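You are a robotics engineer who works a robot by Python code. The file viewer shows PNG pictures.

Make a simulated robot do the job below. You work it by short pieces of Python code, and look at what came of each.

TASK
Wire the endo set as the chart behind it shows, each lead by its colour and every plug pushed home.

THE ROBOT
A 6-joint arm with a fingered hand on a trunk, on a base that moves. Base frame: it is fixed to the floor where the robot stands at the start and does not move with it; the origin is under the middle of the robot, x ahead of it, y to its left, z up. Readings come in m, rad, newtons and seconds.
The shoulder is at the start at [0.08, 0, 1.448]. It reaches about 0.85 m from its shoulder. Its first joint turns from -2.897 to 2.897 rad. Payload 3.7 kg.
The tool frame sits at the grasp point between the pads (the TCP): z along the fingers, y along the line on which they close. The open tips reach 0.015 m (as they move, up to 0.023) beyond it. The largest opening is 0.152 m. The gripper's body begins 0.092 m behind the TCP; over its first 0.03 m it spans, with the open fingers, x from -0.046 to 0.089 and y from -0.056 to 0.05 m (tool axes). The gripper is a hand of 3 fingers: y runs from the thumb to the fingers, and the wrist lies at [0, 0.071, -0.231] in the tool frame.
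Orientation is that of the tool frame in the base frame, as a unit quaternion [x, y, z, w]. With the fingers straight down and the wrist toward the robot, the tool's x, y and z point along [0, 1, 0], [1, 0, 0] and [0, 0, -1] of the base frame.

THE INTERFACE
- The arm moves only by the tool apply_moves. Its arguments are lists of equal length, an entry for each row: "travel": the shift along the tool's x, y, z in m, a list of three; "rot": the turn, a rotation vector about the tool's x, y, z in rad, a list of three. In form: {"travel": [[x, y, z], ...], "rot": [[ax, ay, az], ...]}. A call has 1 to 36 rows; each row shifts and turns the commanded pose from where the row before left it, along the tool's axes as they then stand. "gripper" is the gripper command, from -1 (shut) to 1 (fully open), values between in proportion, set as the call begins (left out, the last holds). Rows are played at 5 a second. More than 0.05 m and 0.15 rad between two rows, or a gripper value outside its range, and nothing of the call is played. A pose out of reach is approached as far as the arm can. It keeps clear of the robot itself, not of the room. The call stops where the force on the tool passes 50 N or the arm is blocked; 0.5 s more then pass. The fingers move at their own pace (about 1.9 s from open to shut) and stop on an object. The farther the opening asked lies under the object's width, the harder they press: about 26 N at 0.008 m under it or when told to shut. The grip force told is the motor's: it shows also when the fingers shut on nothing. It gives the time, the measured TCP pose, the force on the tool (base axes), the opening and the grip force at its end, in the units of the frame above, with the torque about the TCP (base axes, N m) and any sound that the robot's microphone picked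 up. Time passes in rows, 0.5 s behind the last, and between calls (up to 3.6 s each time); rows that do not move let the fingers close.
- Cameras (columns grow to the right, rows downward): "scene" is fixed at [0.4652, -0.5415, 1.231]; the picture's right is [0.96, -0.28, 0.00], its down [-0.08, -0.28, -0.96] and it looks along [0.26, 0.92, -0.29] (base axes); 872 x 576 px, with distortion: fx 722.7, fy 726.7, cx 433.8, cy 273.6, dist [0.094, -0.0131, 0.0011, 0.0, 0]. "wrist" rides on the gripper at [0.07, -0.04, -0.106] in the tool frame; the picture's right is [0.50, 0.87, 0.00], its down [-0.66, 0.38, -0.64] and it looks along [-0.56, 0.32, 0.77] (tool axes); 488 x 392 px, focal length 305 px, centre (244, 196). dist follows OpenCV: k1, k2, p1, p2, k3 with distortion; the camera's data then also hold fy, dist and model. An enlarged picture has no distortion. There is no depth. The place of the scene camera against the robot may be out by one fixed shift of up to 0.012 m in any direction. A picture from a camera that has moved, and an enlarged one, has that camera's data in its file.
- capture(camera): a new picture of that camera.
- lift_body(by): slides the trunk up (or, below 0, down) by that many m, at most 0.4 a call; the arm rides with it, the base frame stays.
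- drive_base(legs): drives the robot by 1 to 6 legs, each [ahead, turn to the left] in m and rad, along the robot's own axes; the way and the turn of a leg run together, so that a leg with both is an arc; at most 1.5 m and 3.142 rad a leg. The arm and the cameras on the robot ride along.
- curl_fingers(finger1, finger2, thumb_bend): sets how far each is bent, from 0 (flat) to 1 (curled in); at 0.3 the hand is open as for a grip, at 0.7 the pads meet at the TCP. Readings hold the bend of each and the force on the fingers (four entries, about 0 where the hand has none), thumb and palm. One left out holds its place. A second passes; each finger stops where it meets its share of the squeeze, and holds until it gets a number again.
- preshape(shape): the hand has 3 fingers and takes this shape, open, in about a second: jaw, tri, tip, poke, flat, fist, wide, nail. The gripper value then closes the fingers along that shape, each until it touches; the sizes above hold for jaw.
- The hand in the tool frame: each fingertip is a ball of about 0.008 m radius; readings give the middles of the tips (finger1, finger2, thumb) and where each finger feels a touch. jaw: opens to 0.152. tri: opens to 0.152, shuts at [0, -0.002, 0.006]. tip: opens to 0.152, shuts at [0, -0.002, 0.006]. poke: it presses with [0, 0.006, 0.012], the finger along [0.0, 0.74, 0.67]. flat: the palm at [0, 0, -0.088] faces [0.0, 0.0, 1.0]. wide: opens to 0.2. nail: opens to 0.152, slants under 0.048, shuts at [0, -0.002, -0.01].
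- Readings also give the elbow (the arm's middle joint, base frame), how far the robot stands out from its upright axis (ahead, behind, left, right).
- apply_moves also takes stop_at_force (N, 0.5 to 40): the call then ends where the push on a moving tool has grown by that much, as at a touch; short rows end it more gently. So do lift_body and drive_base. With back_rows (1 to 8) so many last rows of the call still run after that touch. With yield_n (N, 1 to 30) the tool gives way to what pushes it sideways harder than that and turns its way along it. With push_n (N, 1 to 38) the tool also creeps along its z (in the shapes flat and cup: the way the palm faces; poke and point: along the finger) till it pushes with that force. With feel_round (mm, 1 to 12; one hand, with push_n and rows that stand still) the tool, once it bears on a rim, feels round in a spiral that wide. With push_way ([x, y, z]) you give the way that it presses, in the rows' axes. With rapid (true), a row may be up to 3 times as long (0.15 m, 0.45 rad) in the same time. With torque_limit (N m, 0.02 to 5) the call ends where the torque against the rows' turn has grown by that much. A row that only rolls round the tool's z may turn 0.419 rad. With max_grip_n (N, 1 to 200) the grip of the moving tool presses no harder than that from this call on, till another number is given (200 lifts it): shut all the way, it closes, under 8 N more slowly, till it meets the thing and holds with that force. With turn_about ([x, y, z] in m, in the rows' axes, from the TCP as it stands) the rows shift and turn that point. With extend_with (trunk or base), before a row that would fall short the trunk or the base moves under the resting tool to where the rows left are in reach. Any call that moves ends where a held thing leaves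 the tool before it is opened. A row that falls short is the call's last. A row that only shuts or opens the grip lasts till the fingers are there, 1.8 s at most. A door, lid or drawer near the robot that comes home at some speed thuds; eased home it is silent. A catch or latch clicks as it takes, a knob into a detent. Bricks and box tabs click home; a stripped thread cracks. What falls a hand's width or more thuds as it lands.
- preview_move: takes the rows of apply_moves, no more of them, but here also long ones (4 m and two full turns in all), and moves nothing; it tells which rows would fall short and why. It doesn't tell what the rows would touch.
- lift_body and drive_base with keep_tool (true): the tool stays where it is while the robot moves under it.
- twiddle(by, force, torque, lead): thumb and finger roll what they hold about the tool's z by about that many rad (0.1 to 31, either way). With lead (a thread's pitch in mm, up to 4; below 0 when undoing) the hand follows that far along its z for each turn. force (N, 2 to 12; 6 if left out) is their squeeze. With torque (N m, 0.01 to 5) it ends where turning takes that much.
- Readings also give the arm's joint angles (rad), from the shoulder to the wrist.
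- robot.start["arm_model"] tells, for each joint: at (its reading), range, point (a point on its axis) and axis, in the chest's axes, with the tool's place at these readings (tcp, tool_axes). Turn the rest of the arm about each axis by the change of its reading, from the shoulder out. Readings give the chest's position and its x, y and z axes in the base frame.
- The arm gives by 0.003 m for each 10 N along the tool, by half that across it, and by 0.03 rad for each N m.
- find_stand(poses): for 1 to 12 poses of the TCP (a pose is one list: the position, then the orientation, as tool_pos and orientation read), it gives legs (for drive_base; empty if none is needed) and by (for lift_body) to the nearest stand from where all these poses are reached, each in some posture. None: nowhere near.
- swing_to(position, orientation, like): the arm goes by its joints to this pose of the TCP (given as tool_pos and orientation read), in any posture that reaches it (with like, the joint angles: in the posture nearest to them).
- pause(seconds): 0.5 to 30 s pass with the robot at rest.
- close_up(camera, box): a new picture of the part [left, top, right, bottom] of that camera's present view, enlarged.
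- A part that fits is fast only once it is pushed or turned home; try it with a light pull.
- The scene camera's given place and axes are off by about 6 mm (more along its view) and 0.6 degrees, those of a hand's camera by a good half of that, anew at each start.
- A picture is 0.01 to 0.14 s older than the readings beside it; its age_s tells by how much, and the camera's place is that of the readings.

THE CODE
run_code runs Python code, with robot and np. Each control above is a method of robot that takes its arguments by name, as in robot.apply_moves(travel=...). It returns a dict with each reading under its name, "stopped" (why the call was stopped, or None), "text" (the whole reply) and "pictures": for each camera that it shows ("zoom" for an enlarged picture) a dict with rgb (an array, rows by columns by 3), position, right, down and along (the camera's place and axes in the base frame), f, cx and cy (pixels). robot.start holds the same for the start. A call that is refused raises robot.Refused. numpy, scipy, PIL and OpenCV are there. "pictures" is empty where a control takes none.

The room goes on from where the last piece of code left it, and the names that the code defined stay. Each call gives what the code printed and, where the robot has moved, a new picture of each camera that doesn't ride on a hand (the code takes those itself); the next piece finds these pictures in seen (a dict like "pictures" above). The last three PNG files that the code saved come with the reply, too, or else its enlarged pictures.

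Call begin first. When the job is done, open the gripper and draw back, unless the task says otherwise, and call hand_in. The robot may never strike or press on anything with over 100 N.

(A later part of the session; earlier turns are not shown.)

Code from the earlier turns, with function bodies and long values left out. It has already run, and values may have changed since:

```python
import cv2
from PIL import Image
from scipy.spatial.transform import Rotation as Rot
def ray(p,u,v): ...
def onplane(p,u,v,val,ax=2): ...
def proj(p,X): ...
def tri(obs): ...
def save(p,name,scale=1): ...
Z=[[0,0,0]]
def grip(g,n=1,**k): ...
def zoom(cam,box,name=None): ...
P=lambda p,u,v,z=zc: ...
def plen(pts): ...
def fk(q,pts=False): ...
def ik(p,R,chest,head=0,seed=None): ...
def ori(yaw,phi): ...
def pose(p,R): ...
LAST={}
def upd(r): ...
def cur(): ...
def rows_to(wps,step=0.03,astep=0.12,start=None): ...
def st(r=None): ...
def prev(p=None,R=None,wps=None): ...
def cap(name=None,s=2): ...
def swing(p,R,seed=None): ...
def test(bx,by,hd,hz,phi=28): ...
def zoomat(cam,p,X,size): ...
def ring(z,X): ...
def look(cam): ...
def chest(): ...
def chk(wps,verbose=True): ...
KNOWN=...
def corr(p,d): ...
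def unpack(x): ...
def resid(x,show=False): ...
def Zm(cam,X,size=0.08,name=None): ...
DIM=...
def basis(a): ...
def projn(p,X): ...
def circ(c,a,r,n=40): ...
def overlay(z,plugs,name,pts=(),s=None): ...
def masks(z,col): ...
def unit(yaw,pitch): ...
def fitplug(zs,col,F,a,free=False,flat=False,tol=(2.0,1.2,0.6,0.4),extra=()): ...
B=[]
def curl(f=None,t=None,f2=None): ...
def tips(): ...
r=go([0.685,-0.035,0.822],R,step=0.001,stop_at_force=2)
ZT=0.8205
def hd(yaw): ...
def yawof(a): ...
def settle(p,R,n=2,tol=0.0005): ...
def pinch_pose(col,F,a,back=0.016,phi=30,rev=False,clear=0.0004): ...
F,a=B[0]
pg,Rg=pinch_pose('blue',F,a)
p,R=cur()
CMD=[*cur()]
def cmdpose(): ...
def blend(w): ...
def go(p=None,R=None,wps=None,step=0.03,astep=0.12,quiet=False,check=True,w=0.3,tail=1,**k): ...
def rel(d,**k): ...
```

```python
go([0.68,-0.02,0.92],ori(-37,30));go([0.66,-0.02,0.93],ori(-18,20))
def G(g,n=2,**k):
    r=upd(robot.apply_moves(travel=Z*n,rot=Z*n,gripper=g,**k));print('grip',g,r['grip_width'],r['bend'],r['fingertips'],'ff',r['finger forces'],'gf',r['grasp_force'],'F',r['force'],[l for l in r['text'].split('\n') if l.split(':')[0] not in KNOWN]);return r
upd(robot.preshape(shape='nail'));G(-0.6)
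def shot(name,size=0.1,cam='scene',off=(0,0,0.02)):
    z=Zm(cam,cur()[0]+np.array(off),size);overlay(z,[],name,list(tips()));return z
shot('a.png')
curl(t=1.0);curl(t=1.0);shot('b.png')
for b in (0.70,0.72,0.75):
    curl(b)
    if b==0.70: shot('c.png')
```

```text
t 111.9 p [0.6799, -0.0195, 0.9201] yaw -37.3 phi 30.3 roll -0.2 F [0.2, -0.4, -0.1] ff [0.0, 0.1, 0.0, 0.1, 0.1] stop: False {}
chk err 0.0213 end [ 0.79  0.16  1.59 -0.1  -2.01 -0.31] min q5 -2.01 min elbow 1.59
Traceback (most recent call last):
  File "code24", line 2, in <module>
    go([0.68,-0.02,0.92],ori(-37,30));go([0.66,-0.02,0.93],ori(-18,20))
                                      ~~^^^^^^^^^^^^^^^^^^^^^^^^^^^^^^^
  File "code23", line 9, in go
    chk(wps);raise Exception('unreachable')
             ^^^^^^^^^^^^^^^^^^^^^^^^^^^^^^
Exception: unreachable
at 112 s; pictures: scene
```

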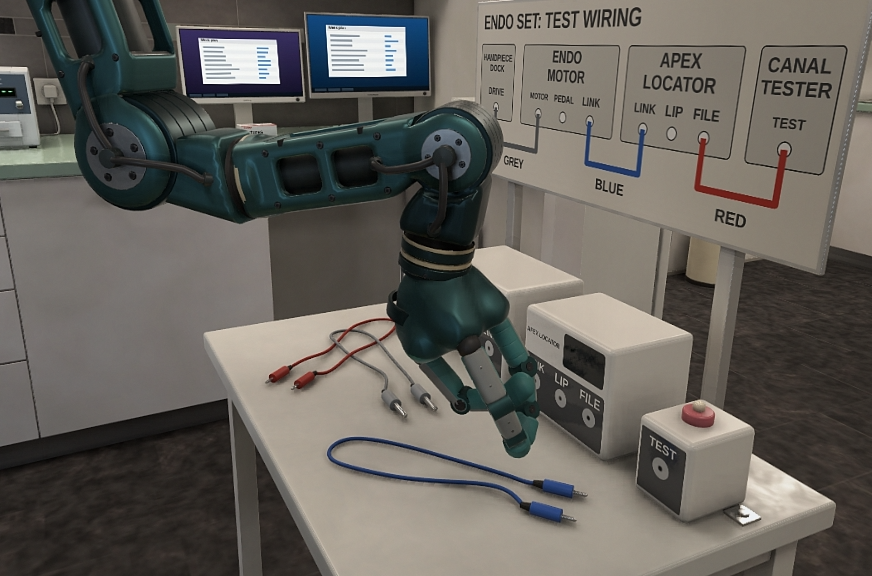

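```python
go([0.66,-0.02,0.925],ori(-110,30))
def G(g,n=2,**k):
    r=upd(robot.apply_moves(travel=Z*n,rot=Z*n,gripper=g,**k));print('grip',g,r['grip_width'],r['bend'],r['fingertips'],'ff',r['finger forces'],'gf',r['grasp_force'],'F',r['force'],[l for l in r['text'].split('\n') if l.split(':')[0] not in KNOWN]);return r
def shot(name,size=0.1,cam='scene',off=(0,0,0.02)):
    z=Zm(cam,cur()[0]+np.array(off),size);overlay(z,[],name,list(tips()));return z
curl(0.67);shot('a.png')
upd(robot.preshape(shape='nail'));G(-0.6)
curl(t=1.0);curl(t=1.0);shot('b.png')
for b in (0.70,0.72,0.75):
    curl(b)
    if b==0.70: shot('c.png')
```

```text
t 114.8 p [0.6602, -0.021, 0.9251] yaw -110.0 phi 30.1 roll -0.4 F [-0.2, 0.0, 0.1] ff [0.0, 0.0, 0.0, 0.0, 0.1] stop: False {}
curl [0.67, 0.67, 1.0] [[0.0117, 0.007, 0.0063], [-0.0124, 0.0068, 0.0063], [-0.0006, 0.0294, -0.0415]] ff [0.1, 0.0, 0.0, 0.1, 0.0, 0.0] gf 0.1 F [-0.4, 0.8, -1.0] []
grip -0.6 0.0313 [0.68, 0.68, 0.53] [[0.0203, 0.0116, -0.0101], [-0.0195, 0.0122, -0.0102], [0.0004, -0.0241, -0.0098]] ff [0.0, 0.0, 0.1, 0.0, 0.1, 0.1] gf 0.1 F [0.4, 0.1, 0.5] []
curl [0.68, 0.68, 0.97] [[0.0203, 0.0116, -0.0101], [-0.0195, 0.0122, -0.0102], [0.0006, 0.0266, -0.0377]] ff [0.0, 0.0, 0.0, 0.0, 0.0, 0.0] gf 0.1 F [0.6, -0.4, -0.1] []
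curl [0.68, 0.68, 1.0] [[0.0203, 0.0116, -0.0101], [-0.0195, 0.0122, -0.0102], [0.0, 0.0292, -0.0398]] ff [0.0, 0.1, 0.1, 0.0, 0.0, 0.0] gf 0.0 F [-1.0, -0.2, 0.1] []
curl [0.73, 0.72, 1.0] [[0.0055, 0.0046, -0.0009], [-0.0065, 0.0039, -0.0002], [0.0, 0.0292, -0.0398]] ff [0.1, 0.1, 0.0, 0.0, 0.1, 0.0] gf 0.1 F [0.2, 0.8, 0.7] []
curl [0.71, 0.71, 1.0] [[0.0065, 0.0054, 0.0045], [-0.0064, 0.0033, 0.0047], [-0.0002, 0.029, -0.04]] ff [0.0, 0.1, 0.0, 0.0, 0.0, 0.0] gf 0.1 F [0.5, 0.5, -0.7] []
curl [0.71, 0.71, 1.0] [[0.006, 0.0022, 0.0035], [-0.0059, 0.0037, 0.0037], [-0.0002, 0.029, -0.04]] ff [0.0, 0.1, 0.1, 0.1, 0.0, 0.0] gf 0.1 F [0.3, -0.5, -0.3] []
at 125 s; pictures: scene, a.png, b.png, c.png
```

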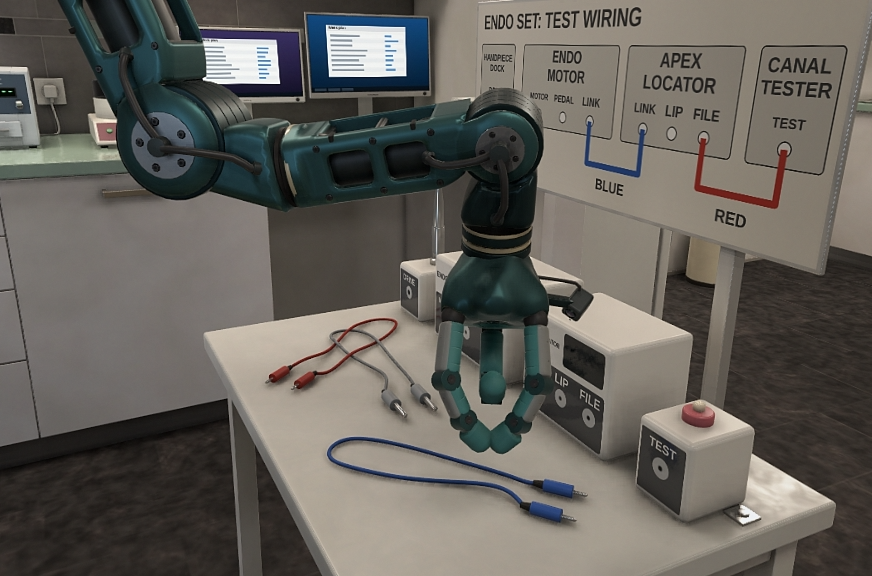

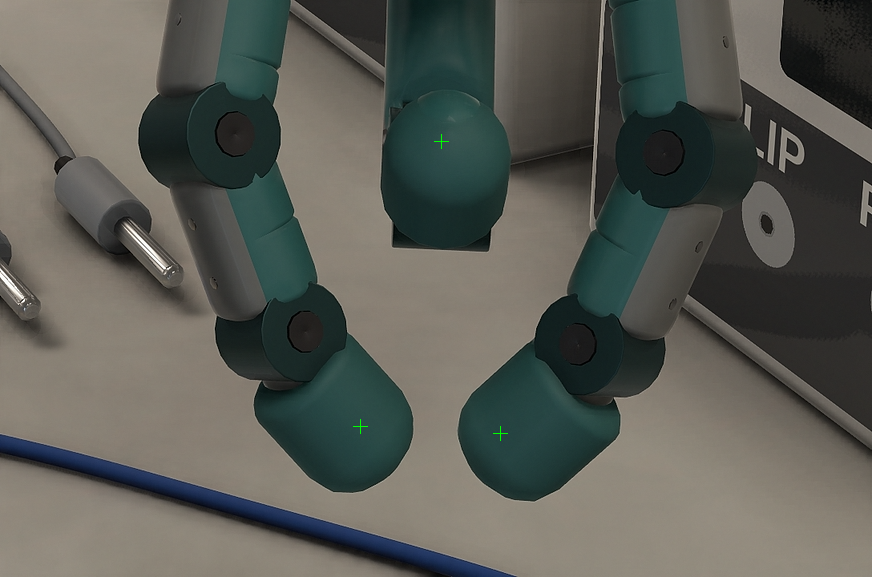

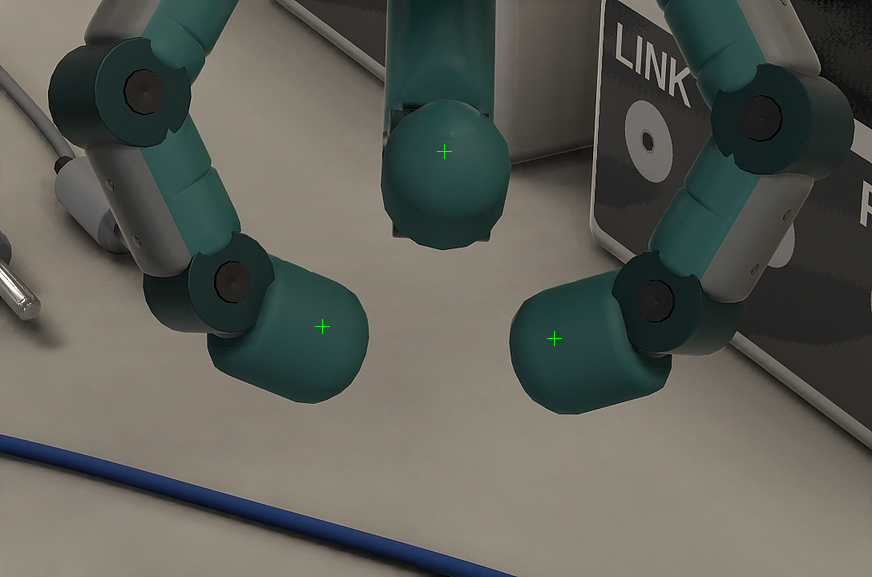

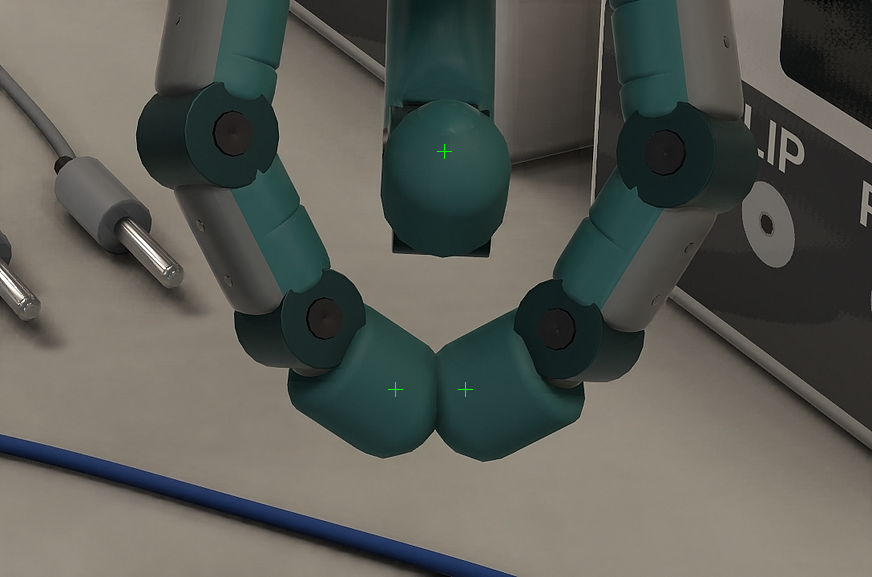

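```python
def ready(g=-0.62):
    upd(robot.preshape(shape='nail'));G(g);upd(robot.curl_fingers(thumb_bend=1.0));curl(t=1.0)
ready()
go([0.68,0.03,0.90],ori(-20,30))
zs=Zm('scene',B[0][0],0.08);zw=Zm('wrist',B[0][0],0.08)
F,a=fitplug([zs,zw],'blue',*B[0],flat=True);overlay(zs,[('blue',F,a)],'a.png')
def pinch_pose(col,F,a,back=0.016,phi=27,rev=False,clear=0.0):
    yaw=yawof(a)+(180 if rev else 0);R=ori(yaw,phi)
    yy=(DIM[col]['R']+0.006)*np.tan(np.pi/6)
    c=F-hd(yawof(a))*back;c=np.array([c[0],c[1],ZT+0.012+clear])
    return c-R@np.array([0,yy,-0.0105]),R
pg,Rg=pinch_pose('blue',F,a);print(pg)
go(pg+[0,0,0.035],Rg);go(pg+[0,0,0.008],Rg,step=0.01)
go(pg-[0,0,0.006],Rg,step=0.001,stop_at_force=2);print(tips())
Zm('scene',F,0.08,'b.png');Zm('wrist',F-a*0.01,0.06,'c.png')
```

```text
grip -0.62 0.0268 [0.7, 0.7, 0.55] [[0.0174, 0.0099, -0.0109], [-0.0169, 0.0096, -0.0117], [-0.0003, -0.0224, -0.0103]] ff [0.1, 0.0, 0.1, 0.1, 0.0, 0.0] gf 0.0 F [-0.2, 0.2, 0.0] []
curl [0.68, 0.68, 1.0] [[0.0195, 0.0113, -0.0103], [-0.0203, 0.011, -0.01], [0.0002, 0.0291, -0.0398]] ff [0.1, 0.0, 0.0, 0.1, 0.0, 0.1] gf 0.0 F [1.1, 0.7, 0.2] []
t 133.9 p [0.6808, 0.0311, 0.9] yaw -19.9 phi 30.0 roll 0.2 F [-0.5, 0.2, -0.3] ff [0.0, 0.1, 0.0, 0.1, 0.1] stop: False {}
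fit blue F [ 0.7367 -0.0122  0.8261] yaw -40.5 pitch 0.0 L 27.2 R 5.80 n [170, 130] rms 0.15
[ 0.7236 -0.001   0.8201]
t 135.4 p [0.7225, -0.0007, 0.8564] yaw -40.6 phi 27.0 roll -0.3 F [0.0, -0.6, 0.1] ff [0.1, 0.0, 0.0, 0.0, 0.0] stop: False {}
t 136.4 p [0.7244, -0.0024, 0.8274] yaw -40.5 phi 26.9 roll 0.2 F [-0.6, 0.3, 0.7] ff [0.1, 0.1, 0.0, 0.0, 0.0] stop: False {}
['touch: [-, [-0.0188, 0.004, -0.0016], -]', "stopped in row 14: the force on the tool changed by as much as was asked; the commanded pose now lies on the row's line, as far along as the tool got"]
t 139.7 p [0.7248, -0.001, 0.8167] yaw -40.5 phi 26.9 roll 0.2 F [-0.3, 0.9, 0.9] ff [0.1, 0.4, 0.0, 0.0, 0.1] stop: True {}
[[ 0.7415  0.0103  0.8311]
 [ 0.7156 -0.0199  0.8305]
 [ 0.7309 -0.0062  0.8654]]
at 140 s; pictures: scene, a.png, b.png, c.png
```

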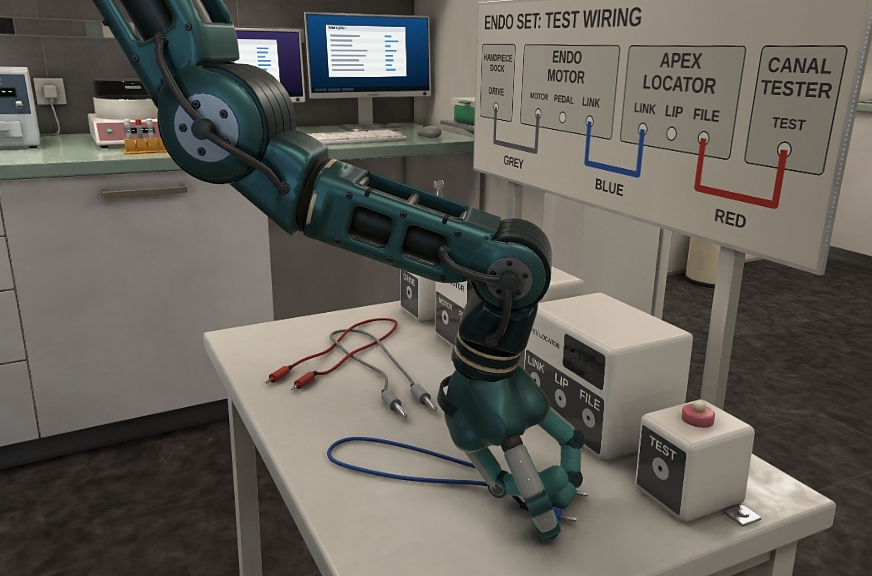

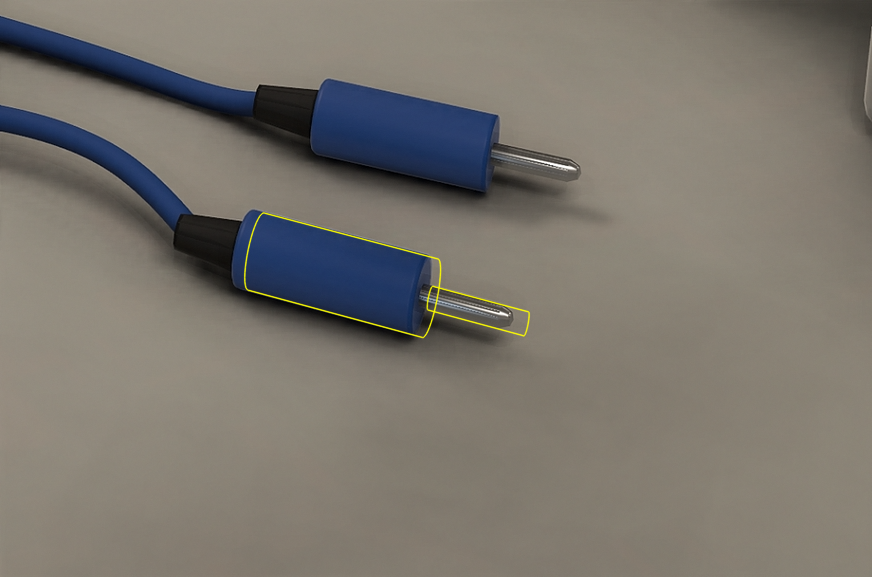

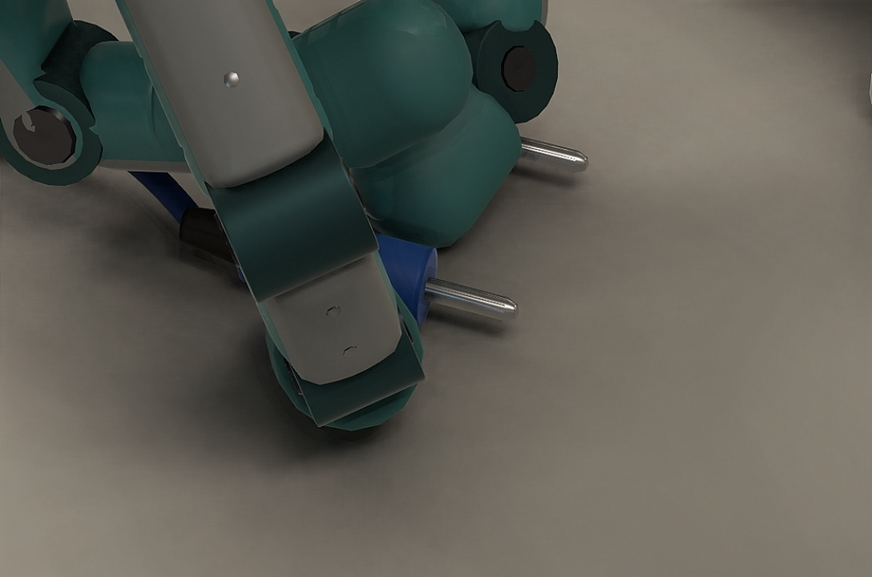

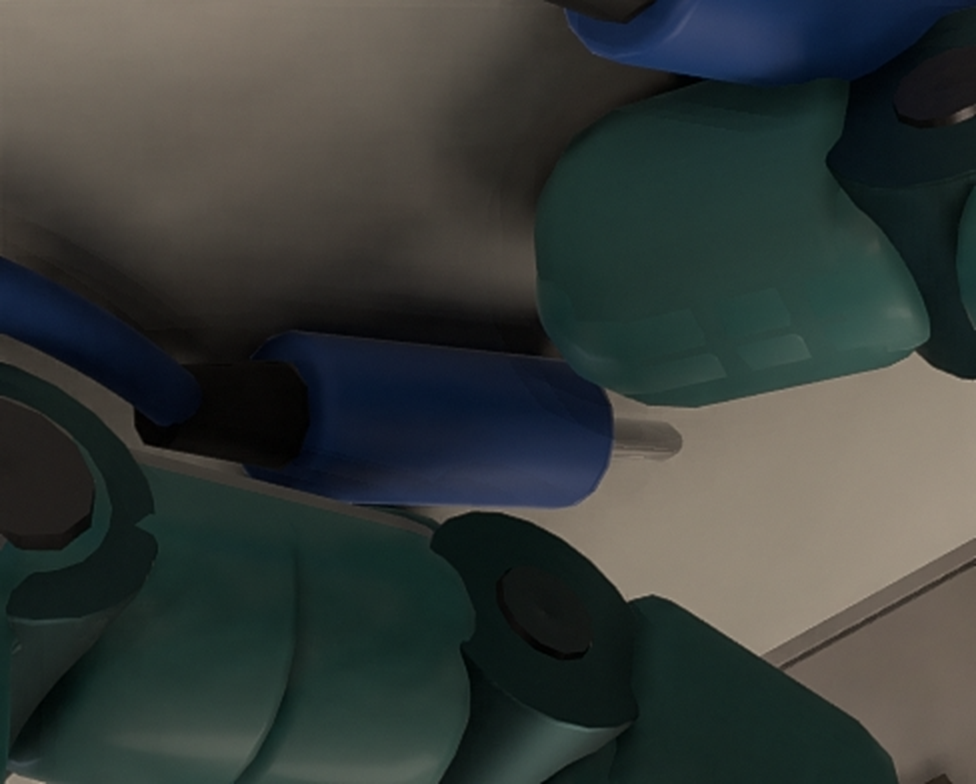

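```python
rel([0,0,0.0006])
curl(0.82);r=upd(robot.pause(seconds=0.5));print(r['fingertips'],r['finger forces'],r.get('touch'),r['mean force'] if 'mean force' in r else r['force'])
print(tips())
Zm('wrist',F-a*0.01,0.06,'a.png')
r=rel([0,0,0.025],step=0.003);print(r['fingertips'],r['finger forces'],r.get('touch'))
zs=Zm('scene',F+[0,0,0.025],0.08,'b.png');zw=Zm('wrist',F-a*0.01+[0,0,0.025],0.06,'c.png')
```

```text
t 140.2 p [0.7254, -0.0003, 0.8174] yaw -40.5 phi 26.9 roll 0.2 F [-0.5, 0.4, -0.4] ff [0.0, 0.1, 0.1, 0.1, 0.1] stop: False {}
curl [0.71, 0.71, 1.0] [[0.0109, 0.0072, -0.0021], [-0.012, 0.0066, -0.0021], [0.0001, 0.0287, -0.0413]] ff [18.8, 18.3, 0.1, 0.0, 0.0, 0.1] gf 17.9 F [-5.1, 2.5, 21.2] ['touch: [[0.0085, 0.0037, 0.0058], [-0.0072, 0.0047, 0.0045], -]']
[[0.0109, 0.0072, -0.0021], [-0.012, 0.0066, -0.0021], [0.0001, 0.0287, -0.0413]] [19.2, 18.9, 0.1, 0.1, 0.1, 0.0] [[0.0083, 0.0032, 0.0063], [-0.0085, 0.0038, 0.0061], None] [-4.89, 3.45, 21.34]
[[ 0.7361  0.0045  0.8313]
 [ 0.7208 -0.0126  0.8309]
 [ 0.7298 -0.0048  0.876 ]]
['touch: [[0.0047, 0.0068, 0.0068], [-0.0069, 0.0065, 0.0064], -]']
t 144.0 p [0.724, -0.0021, 0.8433] yaw -40.6 phi 26.8 roll 0.2 F [0.9, -0.4, 0.2] ff [7.7, 7.7, 0.0, 0.0, 0.1] stop: False {}
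[[0.0108, 0.0052, 0.0009], [-0.0105, 0.0062, 0.0014], [0.0007, 0.0301, -0.0401]] [7.7, 7.7, 0.0, 0.0, 0.1, 0.1] [[0.0047, 0.0068, 0.0068], [-0.0069, 0.0065, 0.0064], None]
at 144 s; pictures: scene, a.png, b.png, c.png
```

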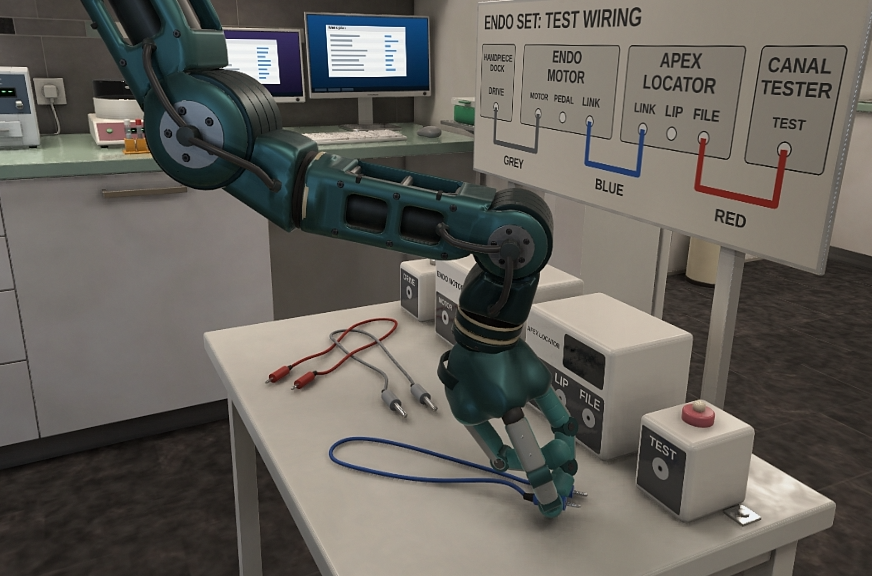

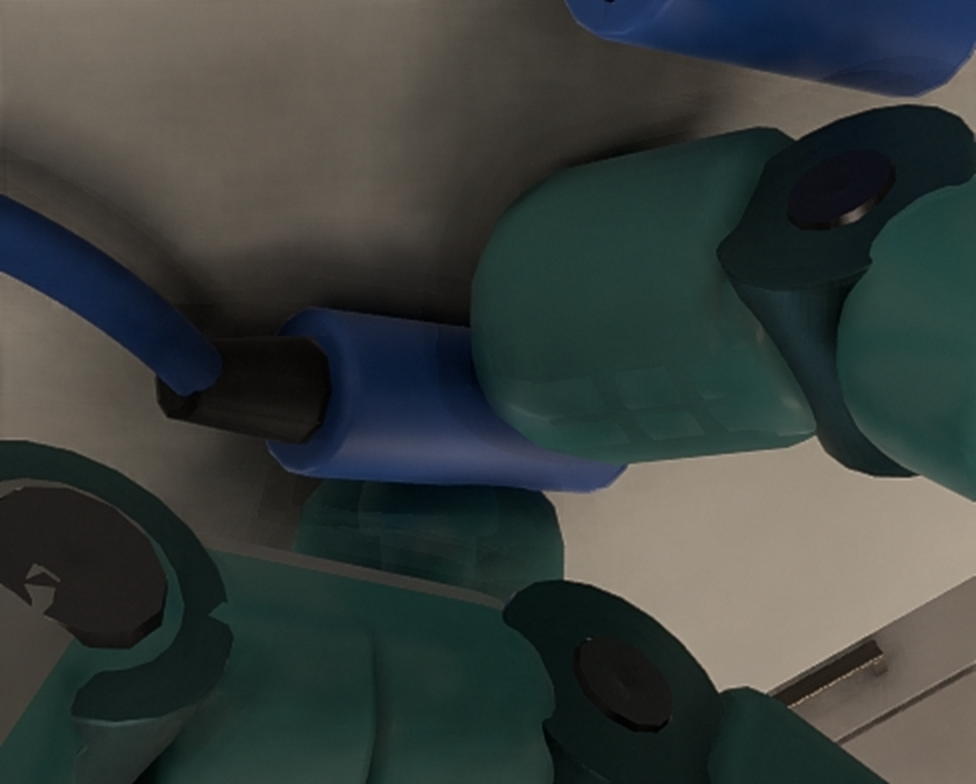

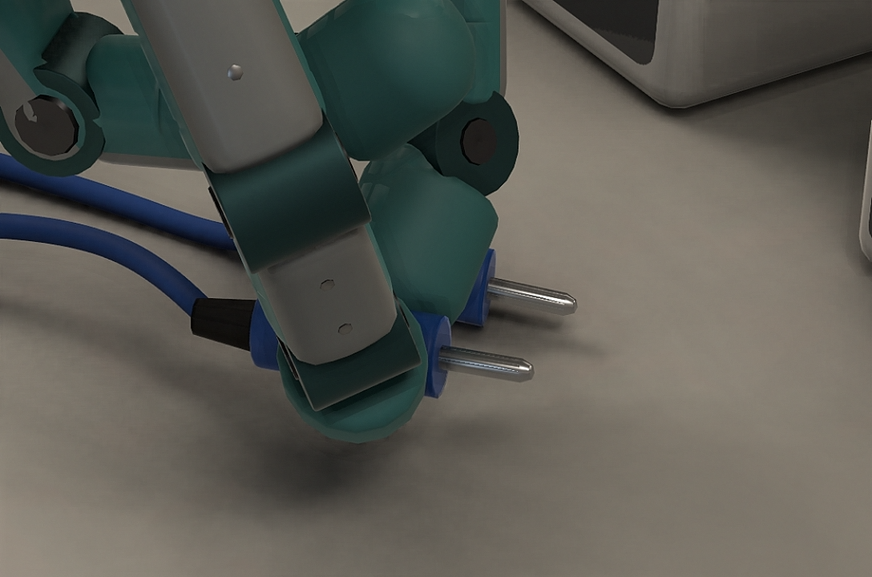

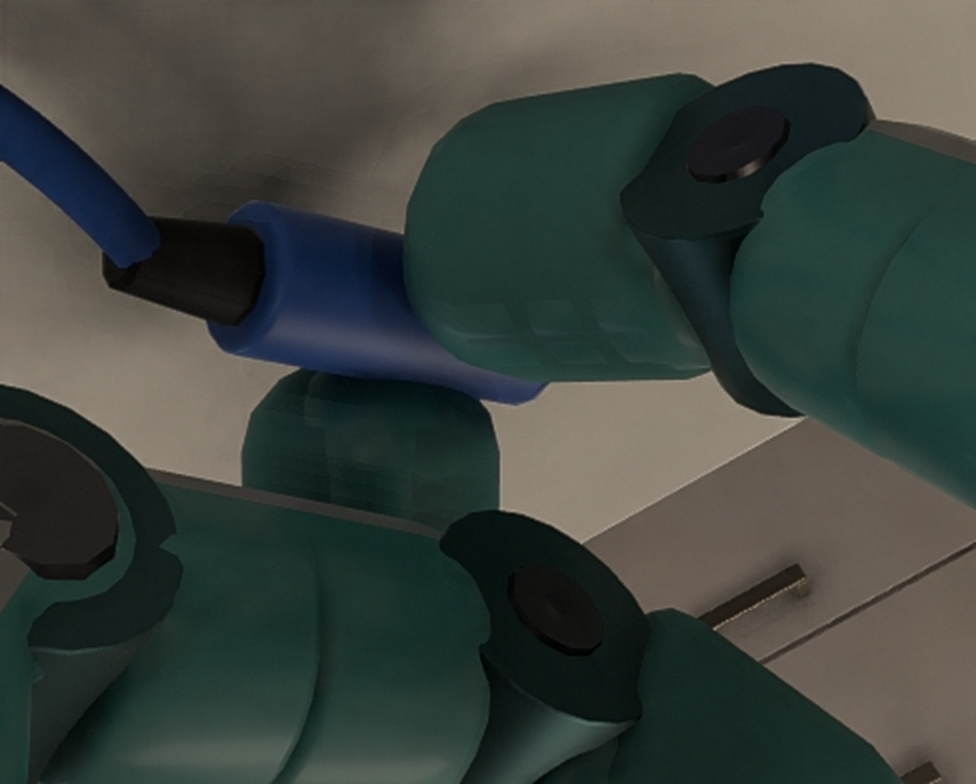

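```python
def held(col,Fa=None,names=('a.png','b.png'),tol=(4,2,1.0,0.5,0.4),size=0.07):
    p,R=cur()
    if Fa is None: Fa=(p+R@HELD[0],R@HELD[1])
    zs=Zm('scene',Fa[0],size);zw=Zm('wrist',Fa[0]-Fa[1]*0.008,size)
    F,a=fitplug([zs,zw],col,*Fa,tol=tol)
    HELD[:]=[R.T@(F-p),R.T@a];print('in tool',HELD)
    if names: overlay(zs,[(col,F,a)],names[0]);overlay(zw,[(col,F,a)],names[1])
    return F,a,zs,zw
HELD=[None,None]
p,R=cur();a0=unit(np.radians(-40),0.08);F0=p+R@[0,0.0066,0.0055]+a0*0.014
held('blue',(F0,a0),None,tol=(2,1,0.5,0.4))
upd(robot.pause(seconds=6));print(LAST['fingertips'],LAST['finger forces'],LAST.get('touch'))
_=held('blue',tol=(2,1,0.5,0.4))
```

```text
fit blue F [ 0.741  -0.0159  0.8431] yaw -28.6 pitch 22.4 L 27.2 R 5.80 n [9, 73] rms 0.13
in tool [array([0.0006, 0.0194, 0.0101]), array([0.193 , 0.9788, 0.0682])]
[[0.0108, 0.0052, 0.0009], [-0.0105, 0.0062, 0.0014], [0.0007, 0.0301, -0.0401]] [7.8, 7.7, 0.1, 0.0, 0.0, 0.0] [[0.005, 0.0065, 0.007], [-0.0057, 0.0073, 0.0063], None]
fit blue F [ 0.7409 -0.015   0.8434] yaw -23.5 pitch 27.6 L 27.2 R 5.80 n [10, 72] rms 0.14
in tool [array([0.0011, 0.0191, 0.0092]), array([ 0.2616,  0.9647, -0.0318])]
at 150 s; pictures: scene, a.png, b.png
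```

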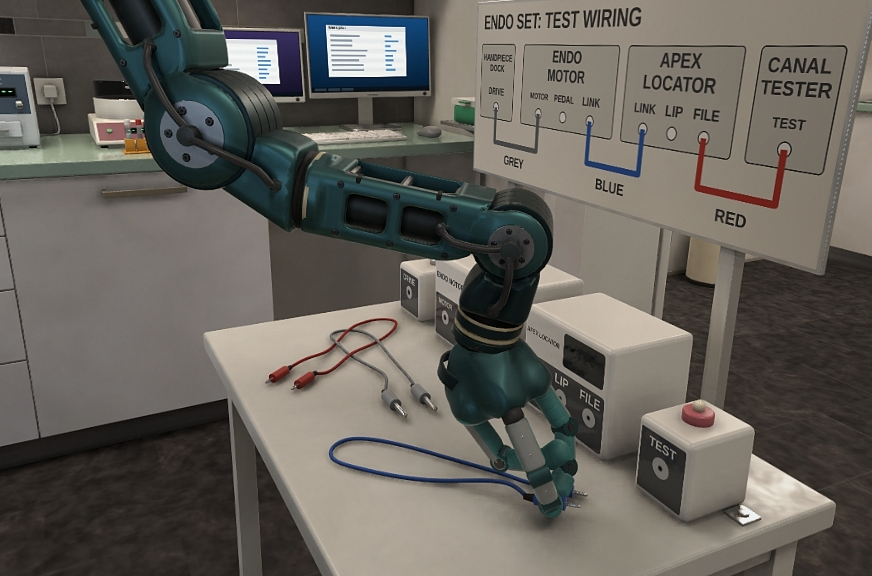

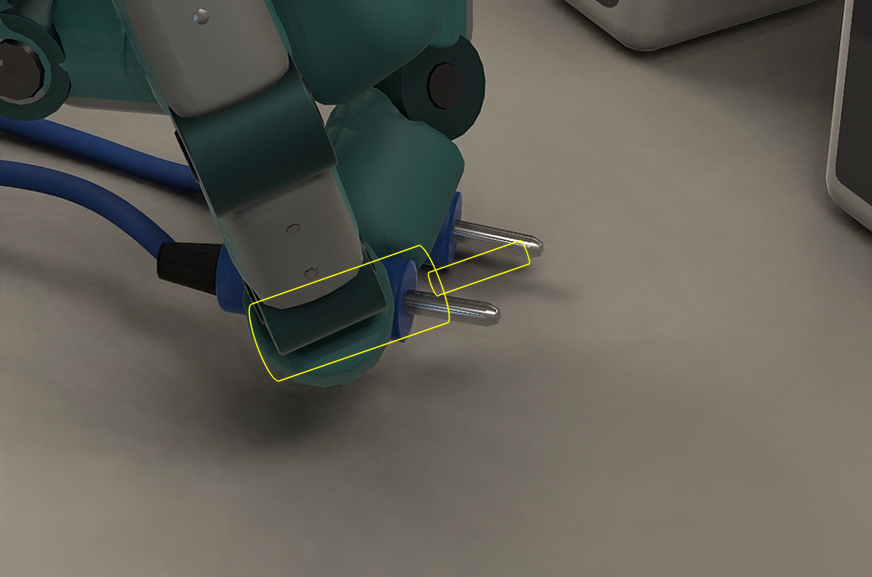

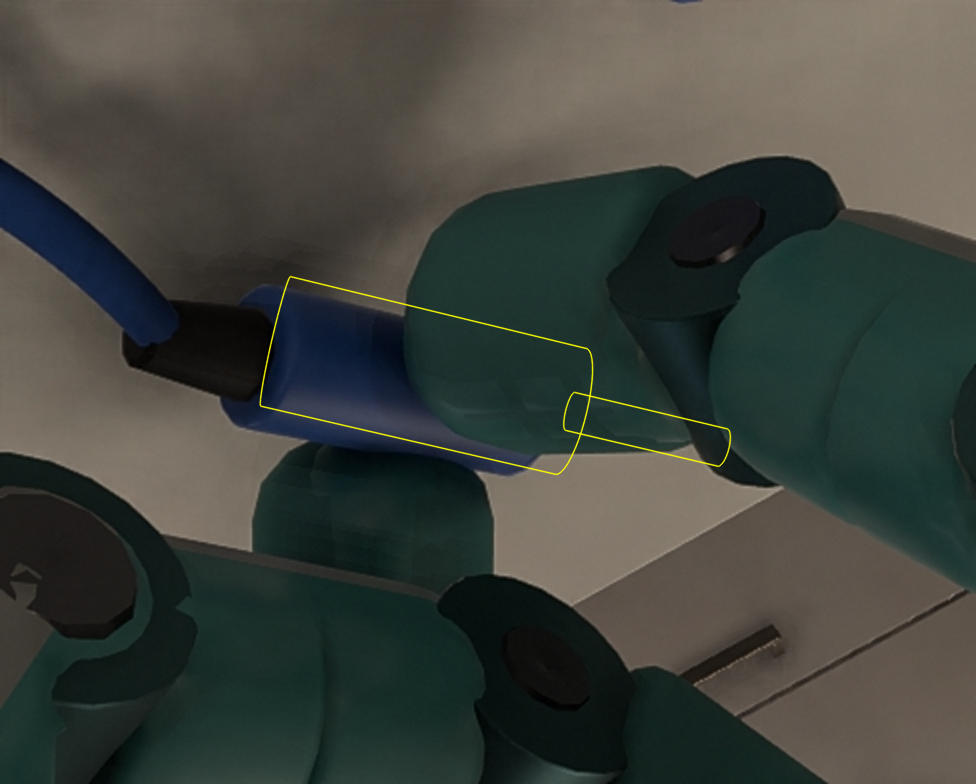

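```python
R=ori(-25,27)
go([0.70,-0.04,0.845],R,step=0.01,astep=0.06)
r=go([0.70,-0.04,0.82],R,step=0.001,stop_at_force=2);print(tips())
rel([0,0,0.002]);curl(0.62)
rel([0,0,0.04],step=0.01)
ready(-0.73)
def locate(col,F,a,name='a.png',flat=True,free=False,size=0.08,tol=(8,5,3,1.5,0.7,0.4)):
    zs=Zm('scene',F,size);zw=Zm('wrist',F,size)
    F,a=fitplug([zs,zw],col,np.array(F),np.array(a),flat=flat,free=free,tol=tol)
    if name: overlay(zs,[(col,F,a)],name);overlay(zw,[(col,F,a)],'w'+name)
    return F,a
go([0.66,-0.02,0.89],ori(-10,30))
F,a=locate('blue',np.array([0.70,-0.04,0.8265])+hd(-25)*0.02,hd(-25))
```

```text
['touch: [[0.0049, 0.0069, 0.0073], [-0.0053, 0.0069, 0.0071], -]']
t 151.5 p [0.6998, -0.0402, 0.8453] yaw -25.1 phi 26.9 roll 0.0 F [0.4, -0.3, 0.3] ff [7.8, 7.7, 0.1, 0.0, 0.0] stop: False {}
['touch: [[0.005, 0.0063, 0.0061], [-0.0051, 0.0063, 0.0064], -]', "stopped in row 18: the force on the tool changed by as much as was asked; the commanded pose now lies on the row's line, as far along as the tool got"]
t 155.7 p [0.6997, -0.0417, 0.8295] yaw -25.2 phi 26.9 roll -0.1 F [0.4, 0.2, 0.8] ff [8.7, 8.6, 0.1, 0.0, 0.1] stop: True {}
[[ 0.7089 -0.0341  0.831 ]
 [ 0.7008 -0.0538  0.8311]
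 [ 0.7068 -0.045   0.8777]]
['touch: [[0.0047, 0.0058, 0.0058], [-0.0047, 0.0057, 0.0062], -]']
t 156.1 p [0.6984, -0.041, 0.8313] yaw -25.2 phi 26.9 roll -0.1 F [-0.3, -0.5, 0.0] ff [7.5, 7.6, 0.0, 0.0, 0.0] stop: False {}
curl [0.62, 0.62, 1.0] [[0.0215, 0.0118, 0.0055], [-0.0206, 0.0121, 0.0061], [-0.0006, 0.0291, -0.0406]] ff [0.1, 0.0, 0.0, 0.1, 0.1, 0.0] gf 0.1 F [-0.1, 0.0, 0.2] []
t 159.0 p [0.6986, -0.0398, 0.8724] yaw -25.2 phi 26.9 roll -0.1 F [0.0, -1.3, -0.5] ff [0.0, 0.0, 0.0, 0.0, 0.1] stop: False {}
grip -0.73 0.0205 [0.72, 0.72, 0.56] [[0.0143, 0.0075, -0.012], [-0.0134, 0.0081, -0.0107], [-0.0002, -0.0194, -0.0102]] ff [0.0, 0.0, 0.1, 0.1, 0.0, 0.1] gf 0.1 F [0.4, -0.4, -0.2] []
curl [0.71, 0.71, 1.0] [[0.0159, 0.0083, -0.0105], [-0.0155, 0.009, -0.0098], [0.0, 0.029, -0.0418]] ff [0.0, 0.0, 0.1, 0.0, 0.0, 0.0] gf 0.1 F [0.2, 0.8, -1.1] []
t 167.0 p [0.6607, -0.0195, 0.8899] yaw -10.0 phi 29.8 roll 0.2 F [1.0, 0.7, -0.2] ff [0.1, 0.1, 0.0, 0.0, 0.1] stop: False {}
fit blue F [ 0.7141 -0.0507  0.8264] yaw -34.6 pitch 0.0 L 27.2 R 5.80 n [271, 111] rms 0.17
at 167 s; pictures: scene, a.png, wa.png
```

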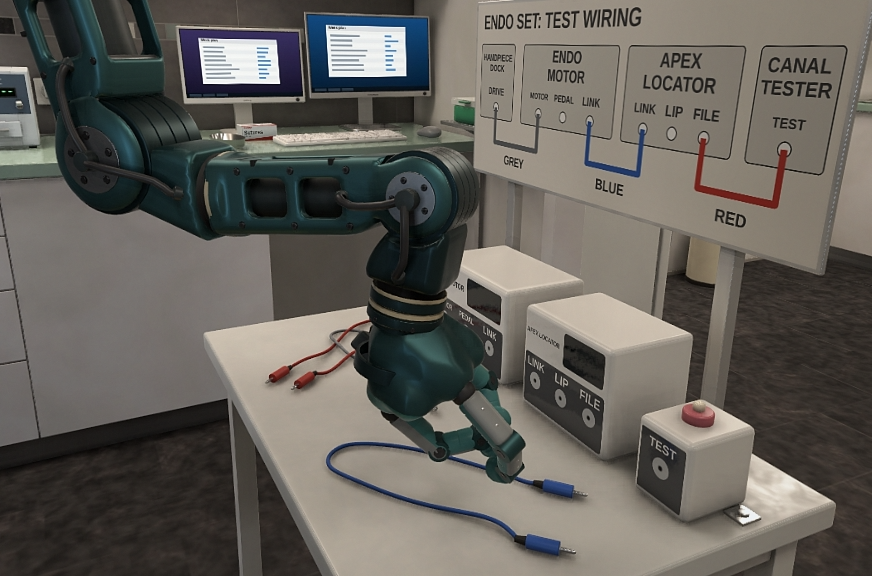

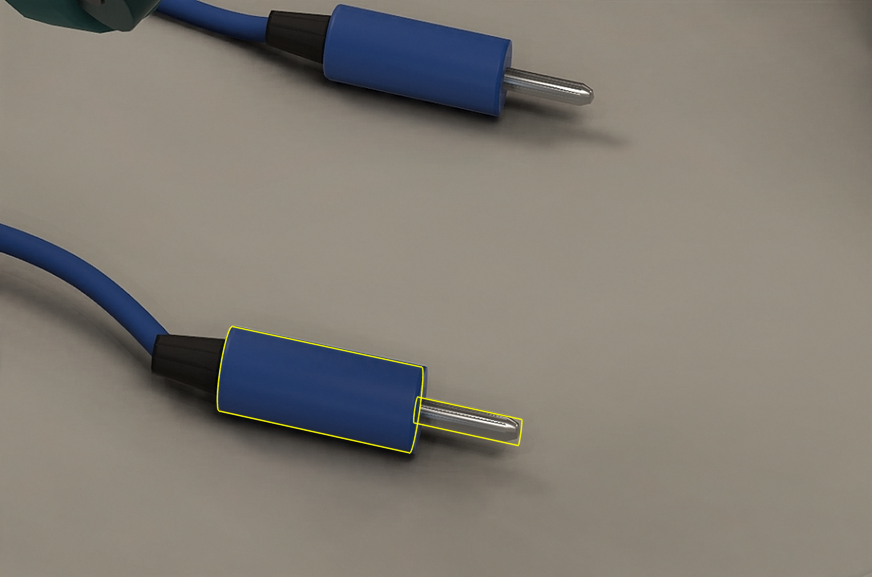

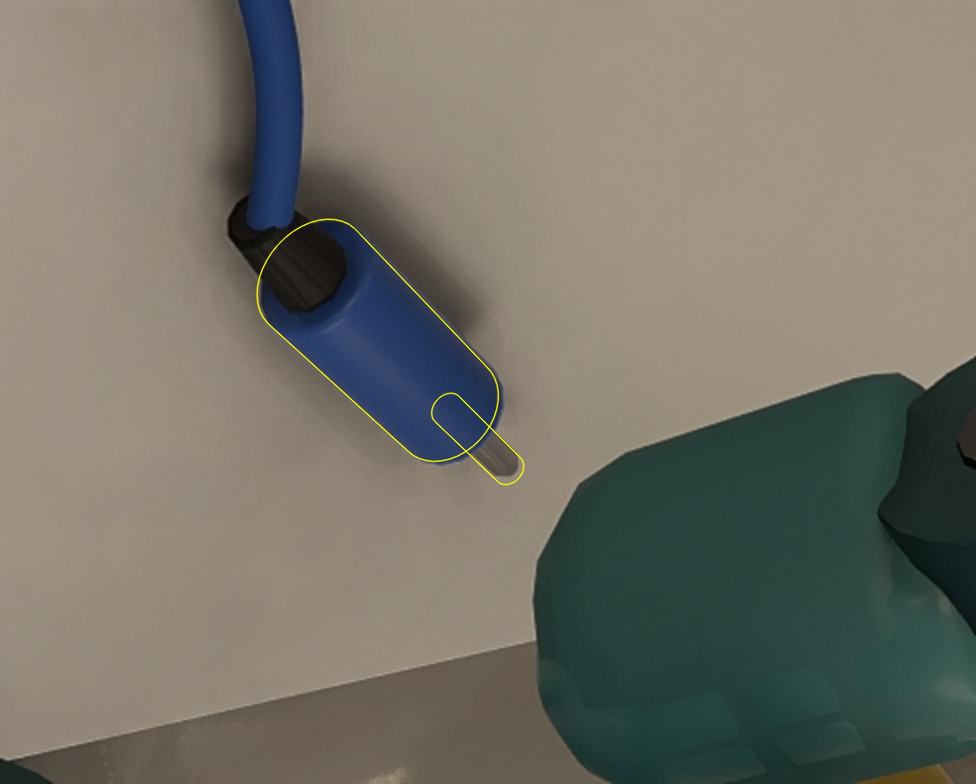

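```python
go([0.70,0.15,0.92],ori(-20,35))
def drive(legs,**k):
    r=upd(robot.drive_base(legs=legs,**k));blend(1.0);st(r);print(r['chest position'],r['robot x, y, heading']);return r
drive([[-0.10,0]])
go([0.62,0.30,0.90],ori(-20,33))
Gs=[]
for i,(F0,yaw) in enumerate([([0.634,0.228,0.828],-82),([0.673,0.238,0.828],-84)]):
    Gs.append(locate('grey',np.array(F0),hd(yaw),name=None,free=True,size=0.1))
zs=Zm('scene',[0.65,0.24,0.828],0.08);zw=Zm('wrist',[0.65,0.24,0.828],0.1)
overlay(zs,[('grey',*g) for g in Gs],'a.png');overlay(zw,[('grey',*g) for g in Gs],'b.png')
Image.fromarray((masks(zs,'grey')[0]*255).astype(np.uint8)).save('c.png')
```

```text
t 168.9 p [0.7, 0.1504, 0.9192] yaw -20.0 phi 35.2 roll -0.2 F [0.3, 0.4, 0.7] ff [0.1, 0.0, 0.1, 0.0, 0.0] stop: False {}
t 170.7 p [0.6031, 0.1332, 0.9193] yaw -19.8 phi 35.0 roll -0.2 F [0.0, -0.2, 0.1] ff [0.0, 0.0, 0.1, 0.0, 0.1] stop: None {}
[0.1654, 0.1515, 1.4738] [0.1661, 0.1496, 0.201]
t 172.6 p [0.6204, 0.2994, 0.9002] yaw -20.4 phi 33.2 roll -0.0 F [-0.1, 0.4, -0.1] ff [0.0, 0.0, 0.0, 0.1, 0.1] stop: False {}
fit grey F [0.6415 0.2129 0.8211] yaw -82.5 pitch -0.0 L 54.7 R 5.28 n [91, 39] rms 0.21
fit grey F [0.6808 0.2197 0.8222] yaw -80.6 pitch 0.0 L 114.9 R -4.51 n [103, 40] rms 0.23
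at 173 s; pictures: scene, a.png, b.png, c.png
```

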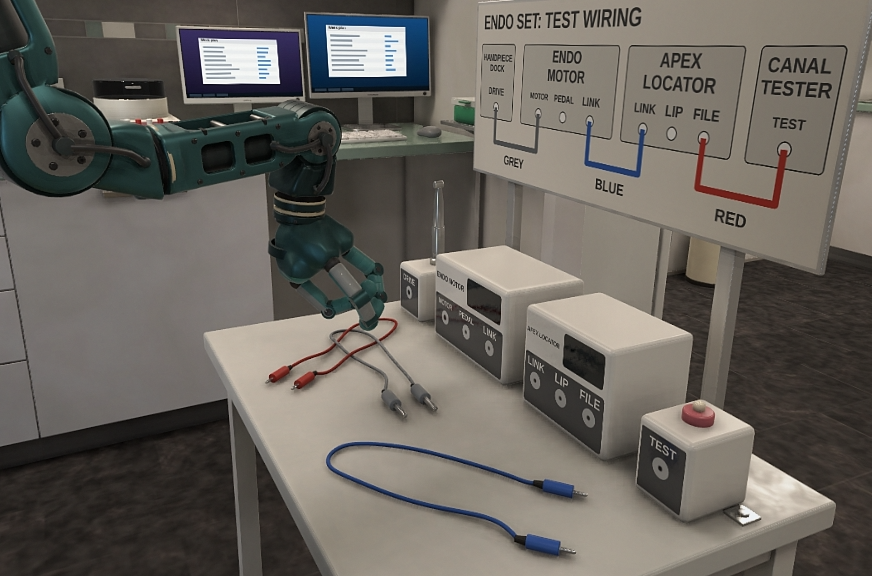

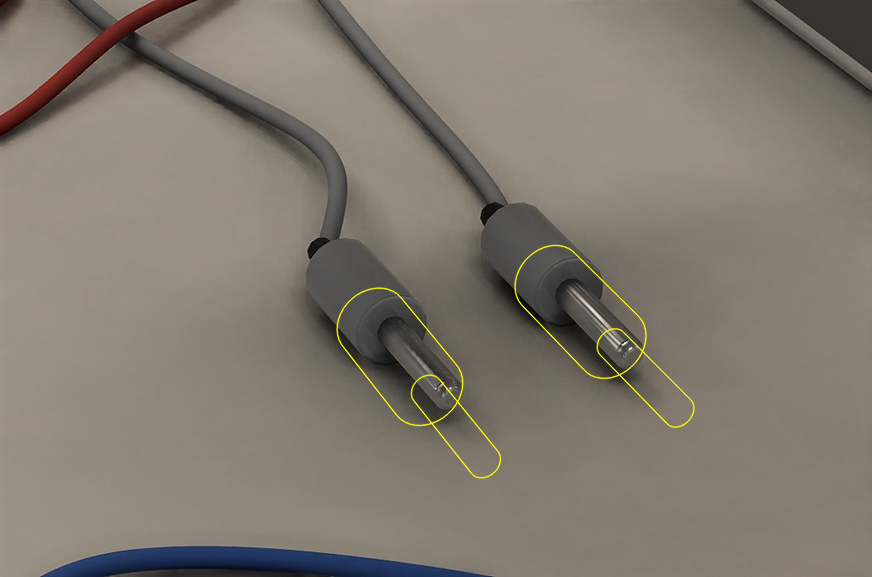

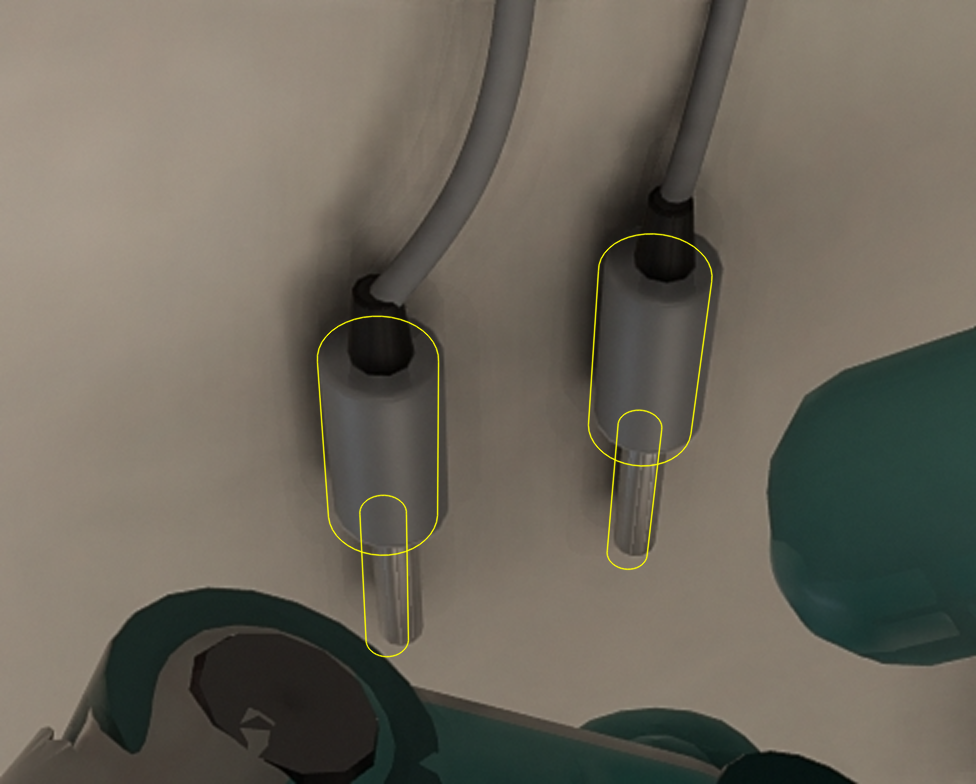

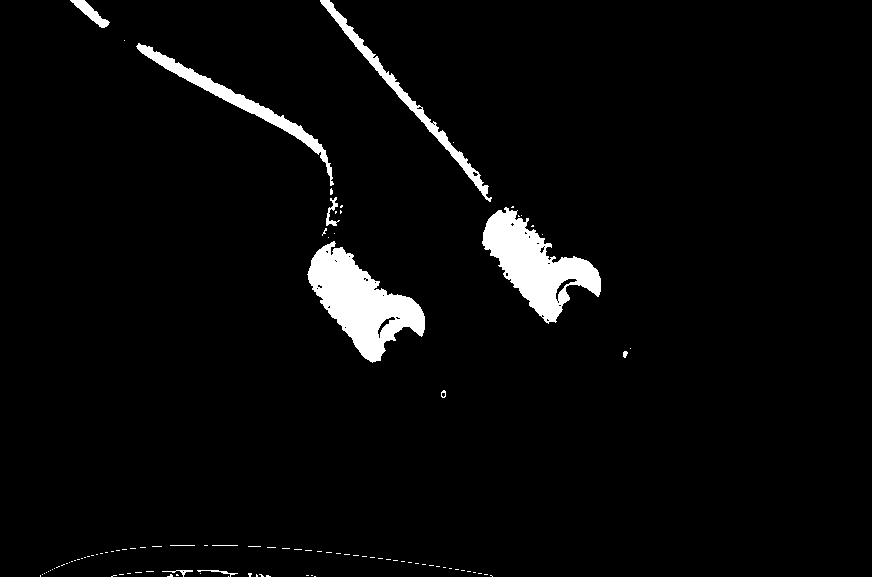

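```python
def chroma(z):
    im=cv2.GaussianBlur(np.asarray(z['rgb']).astype(np.float32),(0,0),1.0);return (im[...,0]-im[...,2])/(im.sum(2)+6),im.sum(2)
for z,pts in [(zs,[(350,280),(390,280),(200,400),(370,372)]),(zw,[(195,230),(215,230),(170,230),(100,100),(155,230)])]:
    c,S=chroma(z);print([(round(float(c[v,u]),3),int(S[v,u])) for u,v in pts])
_m0=masks
def masks(z,col):
    m,teal=_m0(z,col)
    if col=='grey':
        c,S=chroma(z);m=(c<(0.034 if z['rgb'].shape[1]>600 else 0.038))&(S>90)&~teal
    return m,teal
for s_,w_ in [((446,397),(402/2,636/2)),((627,354),(634/2,547/2)),((319,247),(374/2,288/2)),((492,212),(670/2,200/2))]:
    print(tri([(zs,*s_),(zw,*w_)]))
Gs=[fitplug([zs,zw],'grey',np.array(F0),hd(y),flat=True,free=True,tol=(3,1.5,0.7,0.4)) for F0,y in [([0.635,0.231,0.828],-82),([0.674,0.239,0.828],-82)]]
overlay(zs,[('grey',*g) for g in Gs],'a.png');overlay(zw,[('grey',*g) for g in Gs],'b.png')
Image.fromarray((np.hstack([masks(zs,'grey')[0][:392],masks(zw,'grey')[0]])*255).astype(np.uint8)).save('c.png')
```

```text
[(0.007, 245), (0.023, 232), (0.054, 394), (0.053, 236)]
[(0.035, 268), (0.036, 202), (0.018, 236), (0.06, 430), (0.066, 240)]
(array([0.6418, 0.1954, 0.8294]), [np.float64(0.000865157140751059), np.float64(0.0008651571407510316)])
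(array([0.6792, 0.2021, 0.8297]), [np.float64(0.0006270876741596196), np.float64(0.0006270876741595001)])
(array([0.6312, 0.2622, 0.8292]), [np.float64(0.00019677473166749708), np.float64(0.00019677473166754763)])
(array([0.669 , 0.268 , 0.8294]), [np.float64(0.0001862369899765345), np.float64(0.00018623698997655196)])
fit grey F [0.6379 0.2254 0.8284] yaw -79.4 pitch -0.0 L 36.8 R 7.01 n [73, 49] rms 0.20
fit grey F [0.6752 0.2337 0.8286] yaw -79.9 pitch 0.0 L 37.1 R 6.88 n [53, 59] rms 0.18
at 173 s; pictures: a.png, b.png, c.png
```

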